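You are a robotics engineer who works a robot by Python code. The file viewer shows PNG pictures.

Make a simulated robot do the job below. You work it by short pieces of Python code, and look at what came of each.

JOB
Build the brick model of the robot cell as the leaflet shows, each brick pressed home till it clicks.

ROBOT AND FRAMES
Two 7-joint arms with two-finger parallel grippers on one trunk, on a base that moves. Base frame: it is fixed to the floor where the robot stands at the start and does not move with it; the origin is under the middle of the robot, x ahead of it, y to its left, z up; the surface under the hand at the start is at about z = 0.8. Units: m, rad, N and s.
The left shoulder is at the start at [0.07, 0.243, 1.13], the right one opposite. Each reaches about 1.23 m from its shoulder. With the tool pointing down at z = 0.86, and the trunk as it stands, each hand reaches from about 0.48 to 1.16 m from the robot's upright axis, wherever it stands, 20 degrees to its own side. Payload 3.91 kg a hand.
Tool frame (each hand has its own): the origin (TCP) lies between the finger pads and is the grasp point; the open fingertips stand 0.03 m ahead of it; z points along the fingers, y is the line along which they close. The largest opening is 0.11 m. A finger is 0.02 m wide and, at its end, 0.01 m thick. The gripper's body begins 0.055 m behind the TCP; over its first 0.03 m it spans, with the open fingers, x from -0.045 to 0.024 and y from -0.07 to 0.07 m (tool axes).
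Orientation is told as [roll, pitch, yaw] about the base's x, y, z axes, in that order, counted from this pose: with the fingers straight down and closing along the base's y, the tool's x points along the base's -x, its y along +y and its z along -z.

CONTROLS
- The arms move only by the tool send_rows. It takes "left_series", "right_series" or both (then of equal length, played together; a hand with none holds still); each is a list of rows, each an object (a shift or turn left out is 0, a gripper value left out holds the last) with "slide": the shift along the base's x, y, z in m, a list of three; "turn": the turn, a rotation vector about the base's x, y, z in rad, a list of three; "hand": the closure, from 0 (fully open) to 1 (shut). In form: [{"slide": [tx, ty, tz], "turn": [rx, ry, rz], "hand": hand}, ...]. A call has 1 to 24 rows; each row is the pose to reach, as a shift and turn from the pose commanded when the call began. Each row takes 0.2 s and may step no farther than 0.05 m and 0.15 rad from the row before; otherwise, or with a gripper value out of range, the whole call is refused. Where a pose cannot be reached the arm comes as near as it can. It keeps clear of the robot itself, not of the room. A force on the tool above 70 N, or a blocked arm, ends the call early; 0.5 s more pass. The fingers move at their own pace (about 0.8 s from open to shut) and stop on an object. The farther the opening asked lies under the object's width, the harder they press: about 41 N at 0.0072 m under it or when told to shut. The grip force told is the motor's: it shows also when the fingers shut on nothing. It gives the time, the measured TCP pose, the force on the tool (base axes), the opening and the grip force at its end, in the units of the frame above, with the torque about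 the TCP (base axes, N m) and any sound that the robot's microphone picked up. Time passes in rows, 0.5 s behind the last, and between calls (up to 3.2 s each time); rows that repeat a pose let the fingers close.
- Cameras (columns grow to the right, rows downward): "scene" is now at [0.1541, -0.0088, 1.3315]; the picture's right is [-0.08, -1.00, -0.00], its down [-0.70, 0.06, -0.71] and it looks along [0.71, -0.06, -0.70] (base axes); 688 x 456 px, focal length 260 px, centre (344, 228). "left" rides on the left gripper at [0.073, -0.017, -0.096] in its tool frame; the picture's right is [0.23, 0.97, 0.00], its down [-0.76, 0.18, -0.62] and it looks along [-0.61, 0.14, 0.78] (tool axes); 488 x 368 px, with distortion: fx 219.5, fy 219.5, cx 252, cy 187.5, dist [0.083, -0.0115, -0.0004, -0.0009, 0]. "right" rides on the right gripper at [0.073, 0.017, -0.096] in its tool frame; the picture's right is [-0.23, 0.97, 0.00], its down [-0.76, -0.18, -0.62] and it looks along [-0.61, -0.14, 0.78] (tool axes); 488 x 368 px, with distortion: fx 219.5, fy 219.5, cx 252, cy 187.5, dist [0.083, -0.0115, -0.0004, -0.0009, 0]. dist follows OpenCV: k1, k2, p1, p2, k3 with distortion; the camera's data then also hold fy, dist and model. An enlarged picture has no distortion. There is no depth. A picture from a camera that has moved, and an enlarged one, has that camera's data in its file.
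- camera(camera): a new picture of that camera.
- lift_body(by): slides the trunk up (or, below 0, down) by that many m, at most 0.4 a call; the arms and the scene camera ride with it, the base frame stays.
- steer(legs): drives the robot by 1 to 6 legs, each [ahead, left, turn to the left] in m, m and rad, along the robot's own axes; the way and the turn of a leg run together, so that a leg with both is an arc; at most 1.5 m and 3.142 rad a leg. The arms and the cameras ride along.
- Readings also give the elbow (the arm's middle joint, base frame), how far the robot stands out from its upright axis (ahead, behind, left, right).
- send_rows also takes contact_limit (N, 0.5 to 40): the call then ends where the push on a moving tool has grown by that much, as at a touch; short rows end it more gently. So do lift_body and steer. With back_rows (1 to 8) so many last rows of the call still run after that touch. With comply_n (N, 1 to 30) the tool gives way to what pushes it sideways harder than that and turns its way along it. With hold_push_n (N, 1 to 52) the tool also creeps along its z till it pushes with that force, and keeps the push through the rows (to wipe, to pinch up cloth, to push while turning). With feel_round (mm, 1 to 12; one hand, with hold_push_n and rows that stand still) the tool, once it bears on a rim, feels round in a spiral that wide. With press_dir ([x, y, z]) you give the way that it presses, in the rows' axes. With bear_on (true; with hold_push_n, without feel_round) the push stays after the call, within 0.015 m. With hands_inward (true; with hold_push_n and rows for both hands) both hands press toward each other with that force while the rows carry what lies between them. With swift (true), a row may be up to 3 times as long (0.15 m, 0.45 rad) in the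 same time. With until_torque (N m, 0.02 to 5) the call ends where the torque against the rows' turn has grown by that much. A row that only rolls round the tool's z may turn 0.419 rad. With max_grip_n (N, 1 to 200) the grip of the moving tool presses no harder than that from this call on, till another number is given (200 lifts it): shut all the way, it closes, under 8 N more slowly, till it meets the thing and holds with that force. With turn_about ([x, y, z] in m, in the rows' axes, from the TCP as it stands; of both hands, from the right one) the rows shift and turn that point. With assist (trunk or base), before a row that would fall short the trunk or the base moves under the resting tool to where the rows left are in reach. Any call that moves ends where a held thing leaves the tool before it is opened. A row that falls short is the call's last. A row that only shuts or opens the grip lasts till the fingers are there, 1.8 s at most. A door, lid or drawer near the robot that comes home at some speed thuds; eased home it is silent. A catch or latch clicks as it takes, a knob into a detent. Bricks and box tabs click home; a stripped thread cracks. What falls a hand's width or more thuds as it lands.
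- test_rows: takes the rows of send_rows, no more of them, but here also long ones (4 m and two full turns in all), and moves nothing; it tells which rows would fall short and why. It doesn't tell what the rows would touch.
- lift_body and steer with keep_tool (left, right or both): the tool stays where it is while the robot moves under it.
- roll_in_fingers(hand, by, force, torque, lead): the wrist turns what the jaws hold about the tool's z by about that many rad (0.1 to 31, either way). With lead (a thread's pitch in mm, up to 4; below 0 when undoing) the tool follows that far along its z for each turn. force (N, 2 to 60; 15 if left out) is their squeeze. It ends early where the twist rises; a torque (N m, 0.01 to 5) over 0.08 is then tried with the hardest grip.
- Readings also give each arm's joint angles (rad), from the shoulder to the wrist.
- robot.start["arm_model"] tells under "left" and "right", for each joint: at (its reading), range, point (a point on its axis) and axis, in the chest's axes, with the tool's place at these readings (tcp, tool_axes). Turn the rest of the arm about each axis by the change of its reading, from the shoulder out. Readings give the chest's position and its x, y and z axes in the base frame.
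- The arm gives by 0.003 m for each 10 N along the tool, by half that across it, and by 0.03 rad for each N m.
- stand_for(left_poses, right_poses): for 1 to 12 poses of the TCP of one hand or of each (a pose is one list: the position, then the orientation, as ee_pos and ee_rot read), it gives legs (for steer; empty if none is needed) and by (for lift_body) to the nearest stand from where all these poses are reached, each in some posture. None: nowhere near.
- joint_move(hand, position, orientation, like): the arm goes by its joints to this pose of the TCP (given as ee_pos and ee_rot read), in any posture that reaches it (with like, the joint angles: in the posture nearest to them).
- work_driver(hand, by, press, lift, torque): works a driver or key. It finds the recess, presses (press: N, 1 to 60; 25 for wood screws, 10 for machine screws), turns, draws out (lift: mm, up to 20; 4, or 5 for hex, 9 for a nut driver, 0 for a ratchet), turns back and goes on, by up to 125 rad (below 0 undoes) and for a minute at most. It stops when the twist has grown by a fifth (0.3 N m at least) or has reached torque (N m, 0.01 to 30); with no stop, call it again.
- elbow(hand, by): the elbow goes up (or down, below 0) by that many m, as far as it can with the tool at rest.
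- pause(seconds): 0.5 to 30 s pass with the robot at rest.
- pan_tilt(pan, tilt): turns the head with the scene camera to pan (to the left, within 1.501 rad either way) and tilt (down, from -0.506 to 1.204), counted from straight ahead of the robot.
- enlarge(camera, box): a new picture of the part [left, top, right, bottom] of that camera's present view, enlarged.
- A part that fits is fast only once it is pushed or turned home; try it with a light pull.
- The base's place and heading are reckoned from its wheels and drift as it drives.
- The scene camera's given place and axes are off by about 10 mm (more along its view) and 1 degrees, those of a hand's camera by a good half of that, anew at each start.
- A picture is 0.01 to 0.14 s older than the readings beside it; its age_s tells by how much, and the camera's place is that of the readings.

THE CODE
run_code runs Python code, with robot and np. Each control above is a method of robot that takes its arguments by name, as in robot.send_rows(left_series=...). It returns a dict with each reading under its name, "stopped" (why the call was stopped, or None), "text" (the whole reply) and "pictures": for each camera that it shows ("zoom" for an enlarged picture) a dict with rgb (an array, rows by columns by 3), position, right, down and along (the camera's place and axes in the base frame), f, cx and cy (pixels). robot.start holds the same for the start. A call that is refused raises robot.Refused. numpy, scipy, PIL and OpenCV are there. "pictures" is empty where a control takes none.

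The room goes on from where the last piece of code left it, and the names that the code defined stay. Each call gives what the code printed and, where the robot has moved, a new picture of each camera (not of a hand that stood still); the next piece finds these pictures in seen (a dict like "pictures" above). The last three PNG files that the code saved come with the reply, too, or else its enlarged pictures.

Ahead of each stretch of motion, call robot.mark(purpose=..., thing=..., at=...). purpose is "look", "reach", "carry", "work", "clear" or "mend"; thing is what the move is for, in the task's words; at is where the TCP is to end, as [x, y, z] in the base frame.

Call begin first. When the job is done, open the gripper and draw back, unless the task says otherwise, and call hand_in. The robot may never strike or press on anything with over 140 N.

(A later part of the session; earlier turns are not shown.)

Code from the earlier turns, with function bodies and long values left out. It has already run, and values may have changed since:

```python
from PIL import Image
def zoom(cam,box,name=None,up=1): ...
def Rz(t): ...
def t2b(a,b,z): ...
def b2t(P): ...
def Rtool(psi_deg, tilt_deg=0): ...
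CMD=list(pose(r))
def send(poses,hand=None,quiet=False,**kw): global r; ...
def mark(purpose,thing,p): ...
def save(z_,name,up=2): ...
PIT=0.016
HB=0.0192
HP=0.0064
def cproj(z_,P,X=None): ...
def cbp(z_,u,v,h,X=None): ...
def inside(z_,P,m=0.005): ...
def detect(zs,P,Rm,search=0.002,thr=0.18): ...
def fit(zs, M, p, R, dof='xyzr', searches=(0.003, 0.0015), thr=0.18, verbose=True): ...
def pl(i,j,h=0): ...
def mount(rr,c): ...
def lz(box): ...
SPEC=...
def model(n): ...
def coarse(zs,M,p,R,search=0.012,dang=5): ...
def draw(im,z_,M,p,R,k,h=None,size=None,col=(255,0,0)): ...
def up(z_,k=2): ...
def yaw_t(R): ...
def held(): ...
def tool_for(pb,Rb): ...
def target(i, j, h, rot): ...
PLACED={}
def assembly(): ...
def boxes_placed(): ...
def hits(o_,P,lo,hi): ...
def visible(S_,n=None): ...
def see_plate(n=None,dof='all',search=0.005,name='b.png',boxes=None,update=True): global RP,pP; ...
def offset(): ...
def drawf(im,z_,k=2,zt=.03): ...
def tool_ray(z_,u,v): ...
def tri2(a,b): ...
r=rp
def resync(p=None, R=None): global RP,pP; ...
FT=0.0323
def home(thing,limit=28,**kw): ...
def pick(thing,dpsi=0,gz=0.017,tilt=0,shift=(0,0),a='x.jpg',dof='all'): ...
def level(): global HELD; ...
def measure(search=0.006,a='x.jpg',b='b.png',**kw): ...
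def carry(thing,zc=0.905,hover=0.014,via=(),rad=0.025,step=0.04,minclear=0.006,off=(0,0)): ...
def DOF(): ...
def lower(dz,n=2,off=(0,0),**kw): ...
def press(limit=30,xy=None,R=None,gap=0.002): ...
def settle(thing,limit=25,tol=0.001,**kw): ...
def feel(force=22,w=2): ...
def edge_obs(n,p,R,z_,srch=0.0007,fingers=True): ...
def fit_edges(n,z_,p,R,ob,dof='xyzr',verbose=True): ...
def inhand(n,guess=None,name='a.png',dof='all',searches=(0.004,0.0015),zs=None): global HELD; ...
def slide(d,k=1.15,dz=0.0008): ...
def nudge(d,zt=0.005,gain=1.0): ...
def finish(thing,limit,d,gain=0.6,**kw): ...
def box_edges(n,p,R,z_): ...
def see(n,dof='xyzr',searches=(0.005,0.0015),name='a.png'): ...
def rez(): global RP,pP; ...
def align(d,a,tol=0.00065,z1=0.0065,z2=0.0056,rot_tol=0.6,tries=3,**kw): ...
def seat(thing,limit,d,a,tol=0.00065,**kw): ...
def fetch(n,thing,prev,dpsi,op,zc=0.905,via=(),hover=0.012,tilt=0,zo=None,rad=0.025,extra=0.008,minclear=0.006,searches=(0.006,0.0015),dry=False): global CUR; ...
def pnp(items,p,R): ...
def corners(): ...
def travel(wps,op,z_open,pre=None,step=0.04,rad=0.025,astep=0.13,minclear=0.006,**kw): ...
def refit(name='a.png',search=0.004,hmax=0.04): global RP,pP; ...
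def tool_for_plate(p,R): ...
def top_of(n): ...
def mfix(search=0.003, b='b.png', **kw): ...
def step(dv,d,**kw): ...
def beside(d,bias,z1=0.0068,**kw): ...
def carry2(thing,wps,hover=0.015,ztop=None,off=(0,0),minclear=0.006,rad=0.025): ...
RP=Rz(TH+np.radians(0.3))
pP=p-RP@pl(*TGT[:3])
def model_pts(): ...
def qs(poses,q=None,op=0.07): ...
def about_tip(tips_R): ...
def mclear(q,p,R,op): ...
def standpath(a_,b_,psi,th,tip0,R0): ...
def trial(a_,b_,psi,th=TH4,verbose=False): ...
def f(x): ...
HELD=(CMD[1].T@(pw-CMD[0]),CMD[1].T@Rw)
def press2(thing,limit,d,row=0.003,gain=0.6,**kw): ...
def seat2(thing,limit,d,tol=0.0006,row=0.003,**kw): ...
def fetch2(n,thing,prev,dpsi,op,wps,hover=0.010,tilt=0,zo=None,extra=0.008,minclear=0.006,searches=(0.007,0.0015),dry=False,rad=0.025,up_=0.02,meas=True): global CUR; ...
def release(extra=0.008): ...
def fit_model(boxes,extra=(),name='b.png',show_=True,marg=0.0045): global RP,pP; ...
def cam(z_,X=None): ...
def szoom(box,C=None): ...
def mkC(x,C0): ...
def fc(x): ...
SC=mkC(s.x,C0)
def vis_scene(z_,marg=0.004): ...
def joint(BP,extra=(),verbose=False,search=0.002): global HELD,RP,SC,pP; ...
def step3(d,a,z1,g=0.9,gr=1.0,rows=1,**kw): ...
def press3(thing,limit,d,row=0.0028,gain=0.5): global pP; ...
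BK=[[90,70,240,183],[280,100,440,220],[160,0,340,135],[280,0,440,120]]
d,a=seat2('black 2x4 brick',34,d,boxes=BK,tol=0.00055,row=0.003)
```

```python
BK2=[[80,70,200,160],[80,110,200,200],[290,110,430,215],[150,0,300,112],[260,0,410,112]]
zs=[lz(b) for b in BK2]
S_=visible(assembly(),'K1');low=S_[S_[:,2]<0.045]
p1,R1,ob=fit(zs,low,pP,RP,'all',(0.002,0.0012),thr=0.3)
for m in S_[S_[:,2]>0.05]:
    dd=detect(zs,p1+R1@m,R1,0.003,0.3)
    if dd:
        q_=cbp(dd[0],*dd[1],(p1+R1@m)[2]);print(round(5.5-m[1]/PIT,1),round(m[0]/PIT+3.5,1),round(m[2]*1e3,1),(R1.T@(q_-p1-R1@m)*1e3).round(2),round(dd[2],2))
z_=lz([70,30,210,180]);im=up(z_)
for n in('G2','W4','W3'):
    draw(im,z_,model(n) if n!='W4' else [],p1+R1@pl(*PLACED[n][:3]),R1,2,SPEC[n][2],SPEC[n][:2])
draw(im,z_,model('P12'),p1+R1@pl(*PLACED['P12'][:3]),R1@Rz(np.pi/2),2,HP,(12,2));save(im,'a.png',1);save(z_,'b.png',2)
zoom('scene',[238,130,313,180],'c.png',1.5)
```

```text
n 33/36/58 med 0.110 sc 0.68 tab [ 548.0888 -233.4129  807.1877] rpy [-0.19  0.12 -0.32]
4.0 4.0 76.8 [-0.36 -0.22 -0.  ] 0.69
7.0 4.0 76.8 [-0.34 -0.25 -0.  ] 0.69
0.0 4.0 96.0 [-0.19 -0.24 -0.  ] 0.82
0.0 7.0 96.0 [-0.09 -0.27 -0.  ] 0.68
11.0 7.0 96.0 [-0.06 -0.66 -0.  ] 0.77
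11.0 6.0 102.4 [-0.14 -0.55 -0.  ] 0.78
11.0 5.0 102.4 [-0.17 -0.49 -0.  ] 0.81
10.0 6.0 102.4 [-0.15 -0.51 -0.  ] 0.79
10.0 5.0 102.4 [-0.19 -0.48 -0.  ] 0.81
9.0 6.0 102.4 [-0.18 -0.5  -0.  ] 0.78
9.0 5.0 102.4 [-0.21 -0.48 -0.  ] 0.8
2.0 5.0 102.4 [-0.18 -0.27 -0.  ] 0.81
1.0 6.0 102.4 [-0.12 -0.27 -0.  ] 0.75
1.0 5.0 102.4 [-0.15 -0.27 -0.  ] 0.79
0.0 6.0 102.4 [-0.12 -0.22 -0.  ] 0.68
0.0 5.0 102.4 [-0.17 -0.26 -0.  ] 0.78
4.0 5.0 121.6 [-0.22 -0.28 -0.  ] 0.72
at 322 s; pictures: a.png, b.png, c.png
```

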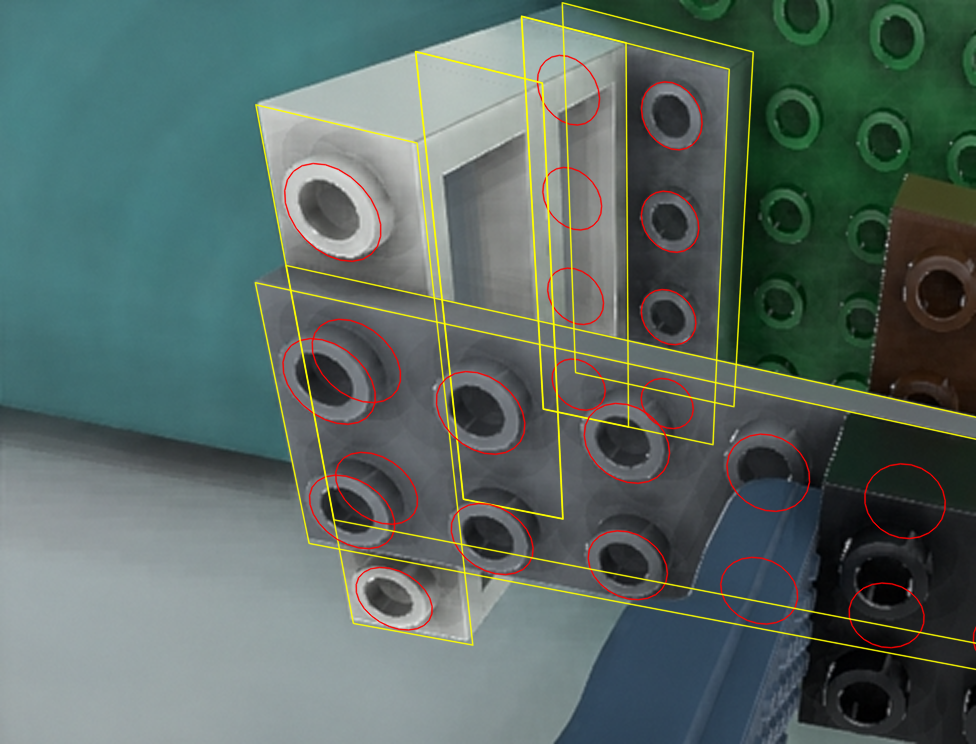

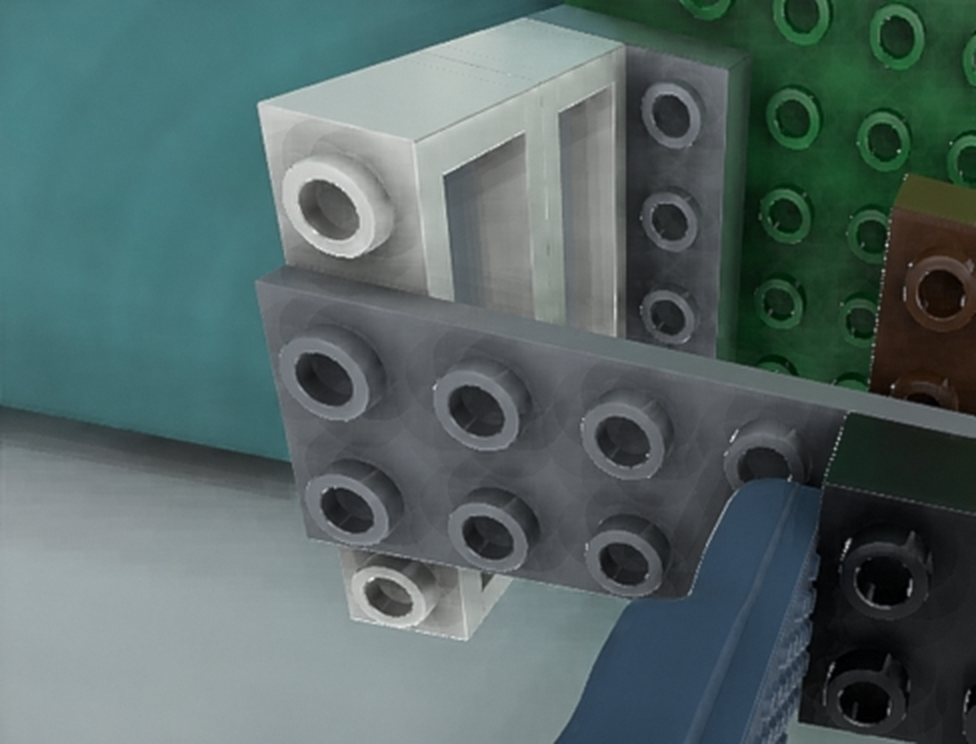

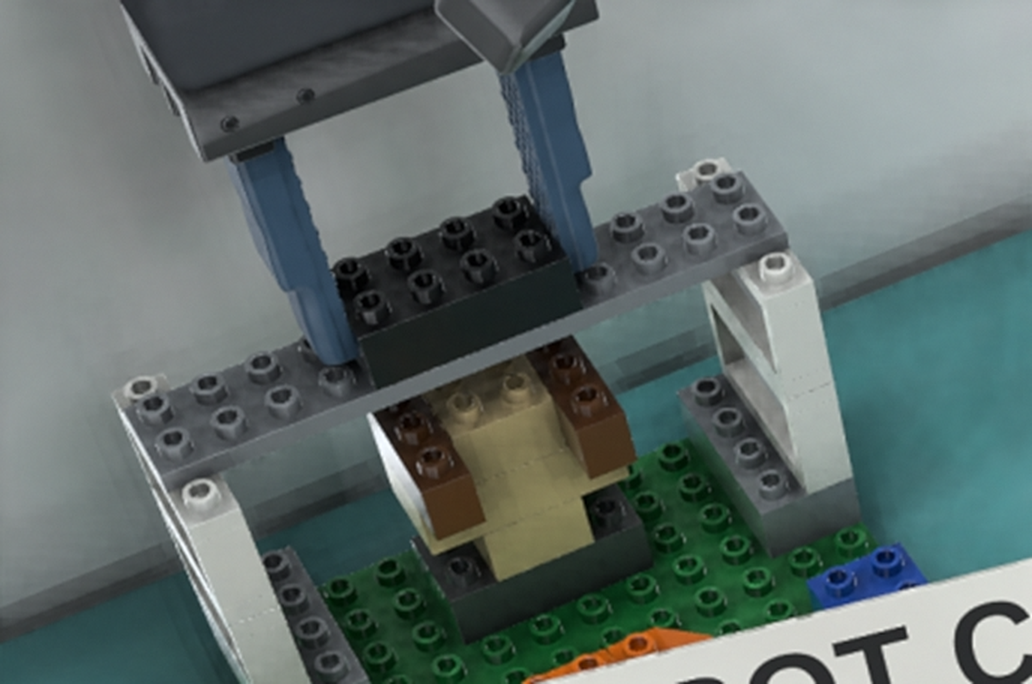

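```python
zt=top_of('K1');Pe=t2b(0.50,-0.215,1.03)
mark('clear','black 2x4 brick',Pe)
ps,hs=release(0.008); send(ps,hs,quiet=True); assert not r['stopped']; print(r['left_force'],r['left_opening'])
assert r['left_opening']>0.068
travel([(np.r_[CMD[0][:2],zt+FT+0.03],CMD[1]),(Pe,CMD[1])],0.11,CMD[0][2]+0.015,step=0.03)
zf=lz([150,20,400,208]);save(zf,'a.png',2)
zoom('scene',[238,130,313,198],'b.png',1.5)
```

```text
[-0.2, -0.9, -0.3] 0.0713
sim 6 {'arm': 0.191, 'grip': 0.128, 'wall': 0.017, 'jl': 0.65, 'sw': 15.0, 'err': 0.0}
t 325.1 stop None tab [ 0.4973 -0.2157  1.0314] rpy [ 0.46  0.11 -0.32] err mm [-2.2 -1.6  1.4] [ 0.39  0.27 -0.35] 
  F [-0.3, -0.2, 0.4] T [0.02, 0.01, 0.01] op 0.1102 gf 0.1 sw 15.0 chest z 1.4353 clear [0.19  0.127 0.096]
  > left joints allow a turn about the tool's z of: [1.222, -4.538]
  > stops so far: 2, the hardest at 123 N
at 325 s; pictures: scene, left, a.png, b.png
```

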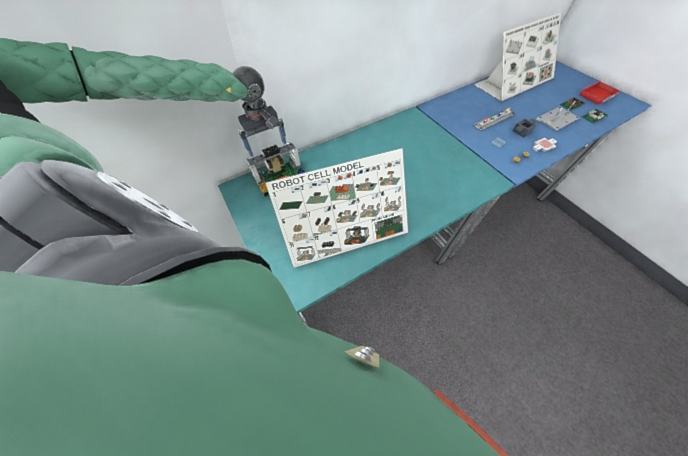

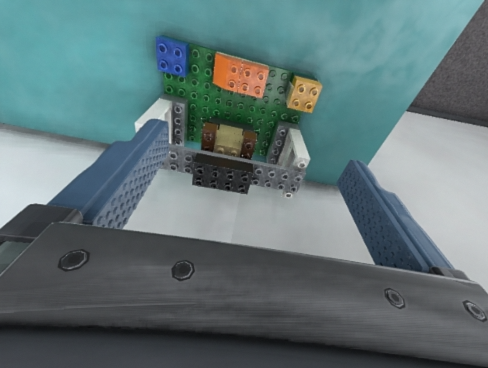

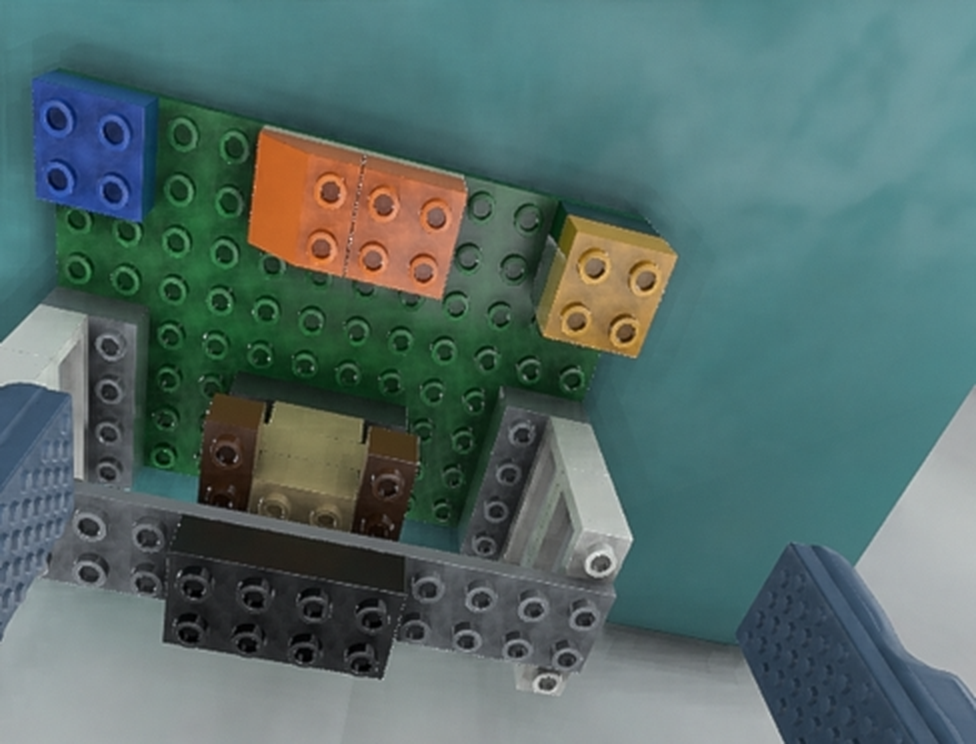

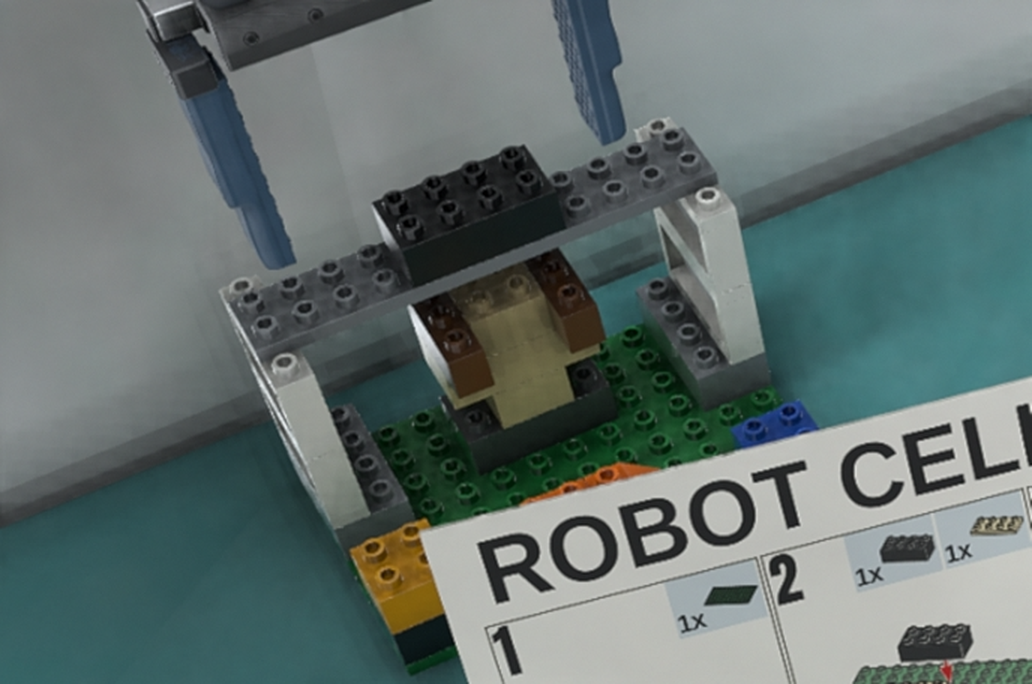

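```python
zs=[lz(b) for b in[[145,25,245,100],[225,40,335,123],[150,90,260,173],[220,110,330,205],[160,135,260,210]]]
S_=visible(assembly());S_=np.array([m for m in S_ if any(inside(z_,pP+RP@m) for z_ in zs)])
p1,R1,s=coarse(zs,S_,pP,RP,0.005,1.5);p1,R1,ob=fit(zs,S_,p1,R1,'all',(0.003,0.002,0.0012),thr=0.3)
zS=szoom([238,130,313,198],SC);hi=np.array([m for m in assembly() if m[2]>0.11 or (m[2]>0.1 and abs(m[1])>0.04)])
p2,R2,s=coarse([zS],hi,pP,RP,0.006,1)
S2=np.array([m for m in assembly() if (lambda c:not any(hits(R2.T@(c-p2),np.array([m+[dx,dy,0] for dx,dy in[(.004,0),(-.004,0),(0,.004),(0,-.004)]]),lo,hi_).any() for lo,hi_ in boxes_placed()))(SC[0])])
p2,R2,ob2=fit([zS],S2,p2,R2,'all',(0.002,0.0015),thr=0.4)
for n,(i,j,h,rot) in PLACED.items():
    Ms=pl(i,j,h)+model(n)@Rz(np.radians(rot)).T;line=n.ljust(4)
    for o_,P in((ob,(p1,R1)),(ob2,(p2,R2))):
        e=[(cproj(z_,P[0]+P[1]@m)[0]-uv)/z_['f']*np.linalg.norm(P[0]+P[1]@m-cam(z_)[0])*1e3 for m,z_,uv,sc in o_ if np.linalg.norm(Ms-m,axis=1).min()<1e-4]
        line+=f' | {len(e)} studs '+(str(np.mean(e,0).round(2)) if e else 'covered')
    print(line)
print('plate at',b2t(p1),yaw_t(R1))
zoom('scene',[340,222,378,252],'a.png',1.4);zoom('scene',[372,210,410,243],'b.png',1.4)
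im=np.array(Image.fromarray(lz([140,20,340,205])['rgb']).rotate(180+10,Image.BICUBIC));save(im,'c.png',2)
```

```text
n 80/80/85 med 0.123 sc 0.72 tab [ 549.7059 -236.7942  807.768 ] rpy [-0.08 -0.05 -0.27]
  n 57/68/91 med 0.173 sc 0.63 tab [ 547.6021 -232.7073  803.7378] rpy [ 0.6  -0.26  0.02]
K3   | 0 studs covered | 2 studs [-0.15  0.18]
P4   | 0 studs covered | 0 studs covered
O    | 4 studs [-0.22 -0.03] | 0 studs covered
SL   | 2 studs [-0.22 -0.1 ] | 0 studs covered
U    | 4 studs [-0.15 -0.01] | 0 studs covered
K2   | 0 studs covered | 0 studs covered
T1   | 0 studs covered | 0 studs covered
Y    | 4 studs [-0.11  0.01] | 1 studs [ 0.31 -0.08]
T4   | 0 studs covered | 0 studs covered
T2   | 0 studs covered | 0 studs covered
B1   | 1 studs [-0.09  0.14] | 1 studs [-0.15 -0.14]
B2   | 1 studs [0.03 0.14] | 1 studs [ 0.03 -0.16]
G1   | 4 studs [-0.05  0.03] | 3 studs [-0.09  0.01]
G2   | 4 studs [ 0.08 -0.15] | 4 studs [0.13 0.05]
W4   | 0 studs covered | 0 studs covered
W1   | 0 studs covered | 0 studs covered
W2   | 2 studs [0.14 0.14] | 2 studs [-0.05  0.05]
W3   | 0 studs covered | 2 studs [0.08 0.18]
P12  | 12 studs [0.1  0.03] | 13 studs [-0.05  0.05]
K1   | 8 studs [ 0.01 -0.03] | 6 studs [0.02 0.06]
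plate at [ 0.5497 -0.2368  0.8078] -0.2659737670885617
at 325 s; pictures: a.png, b.png, c.png
```

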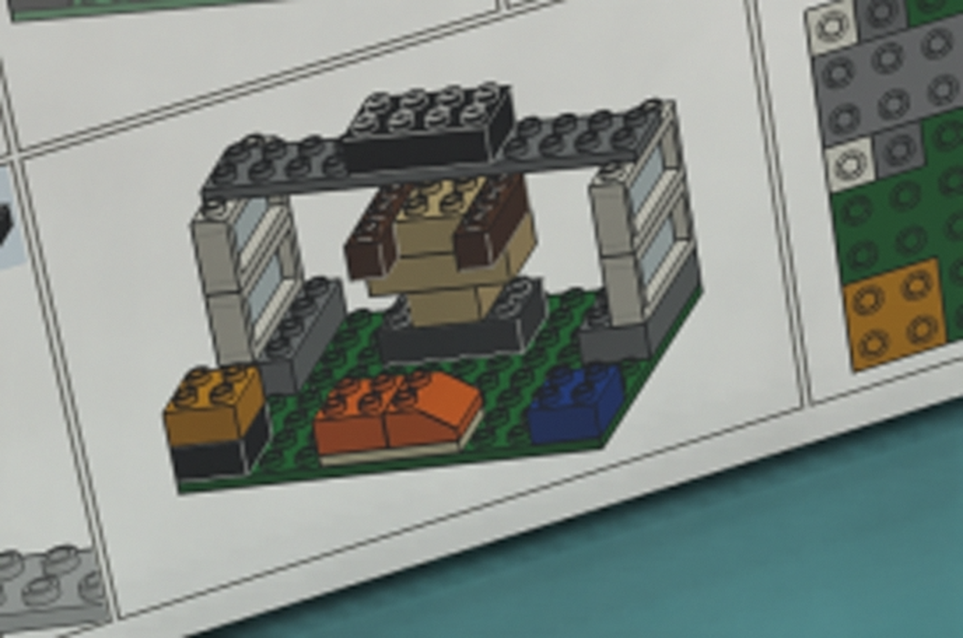

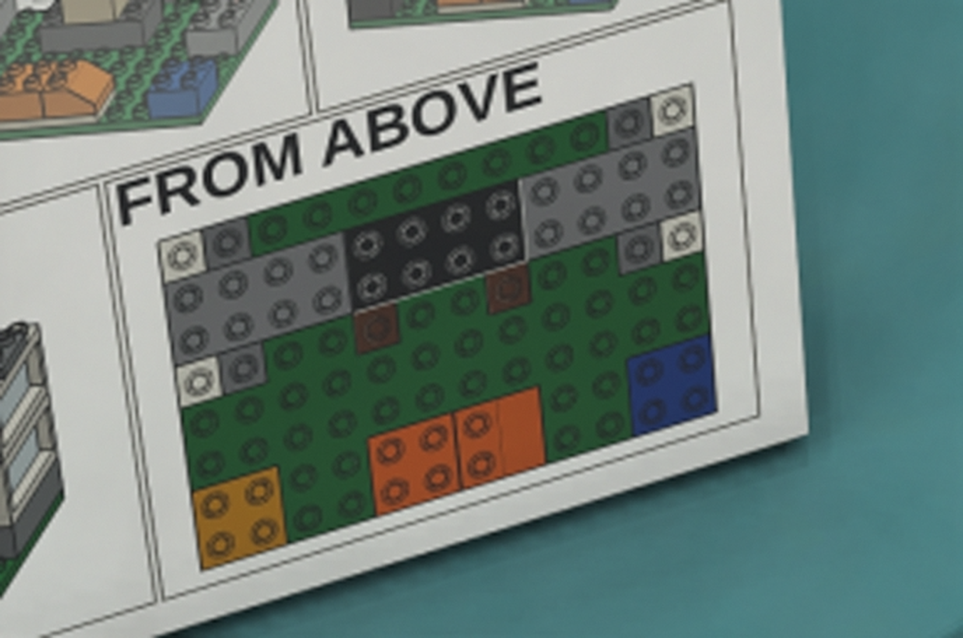

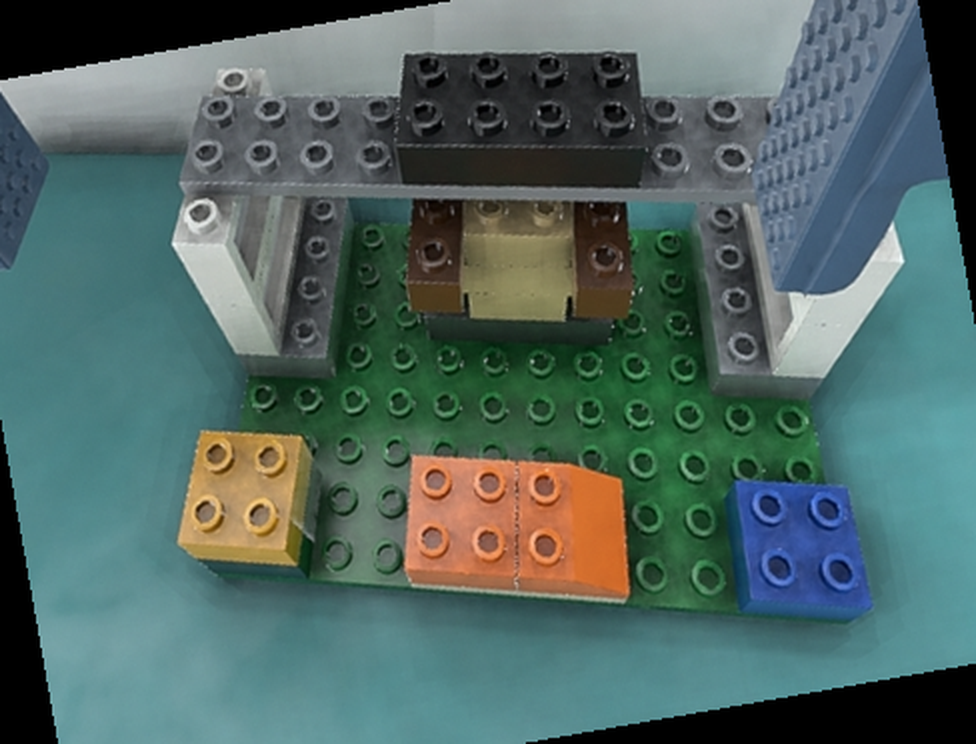

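Request:
hand_in()

```text
Handed in.
```

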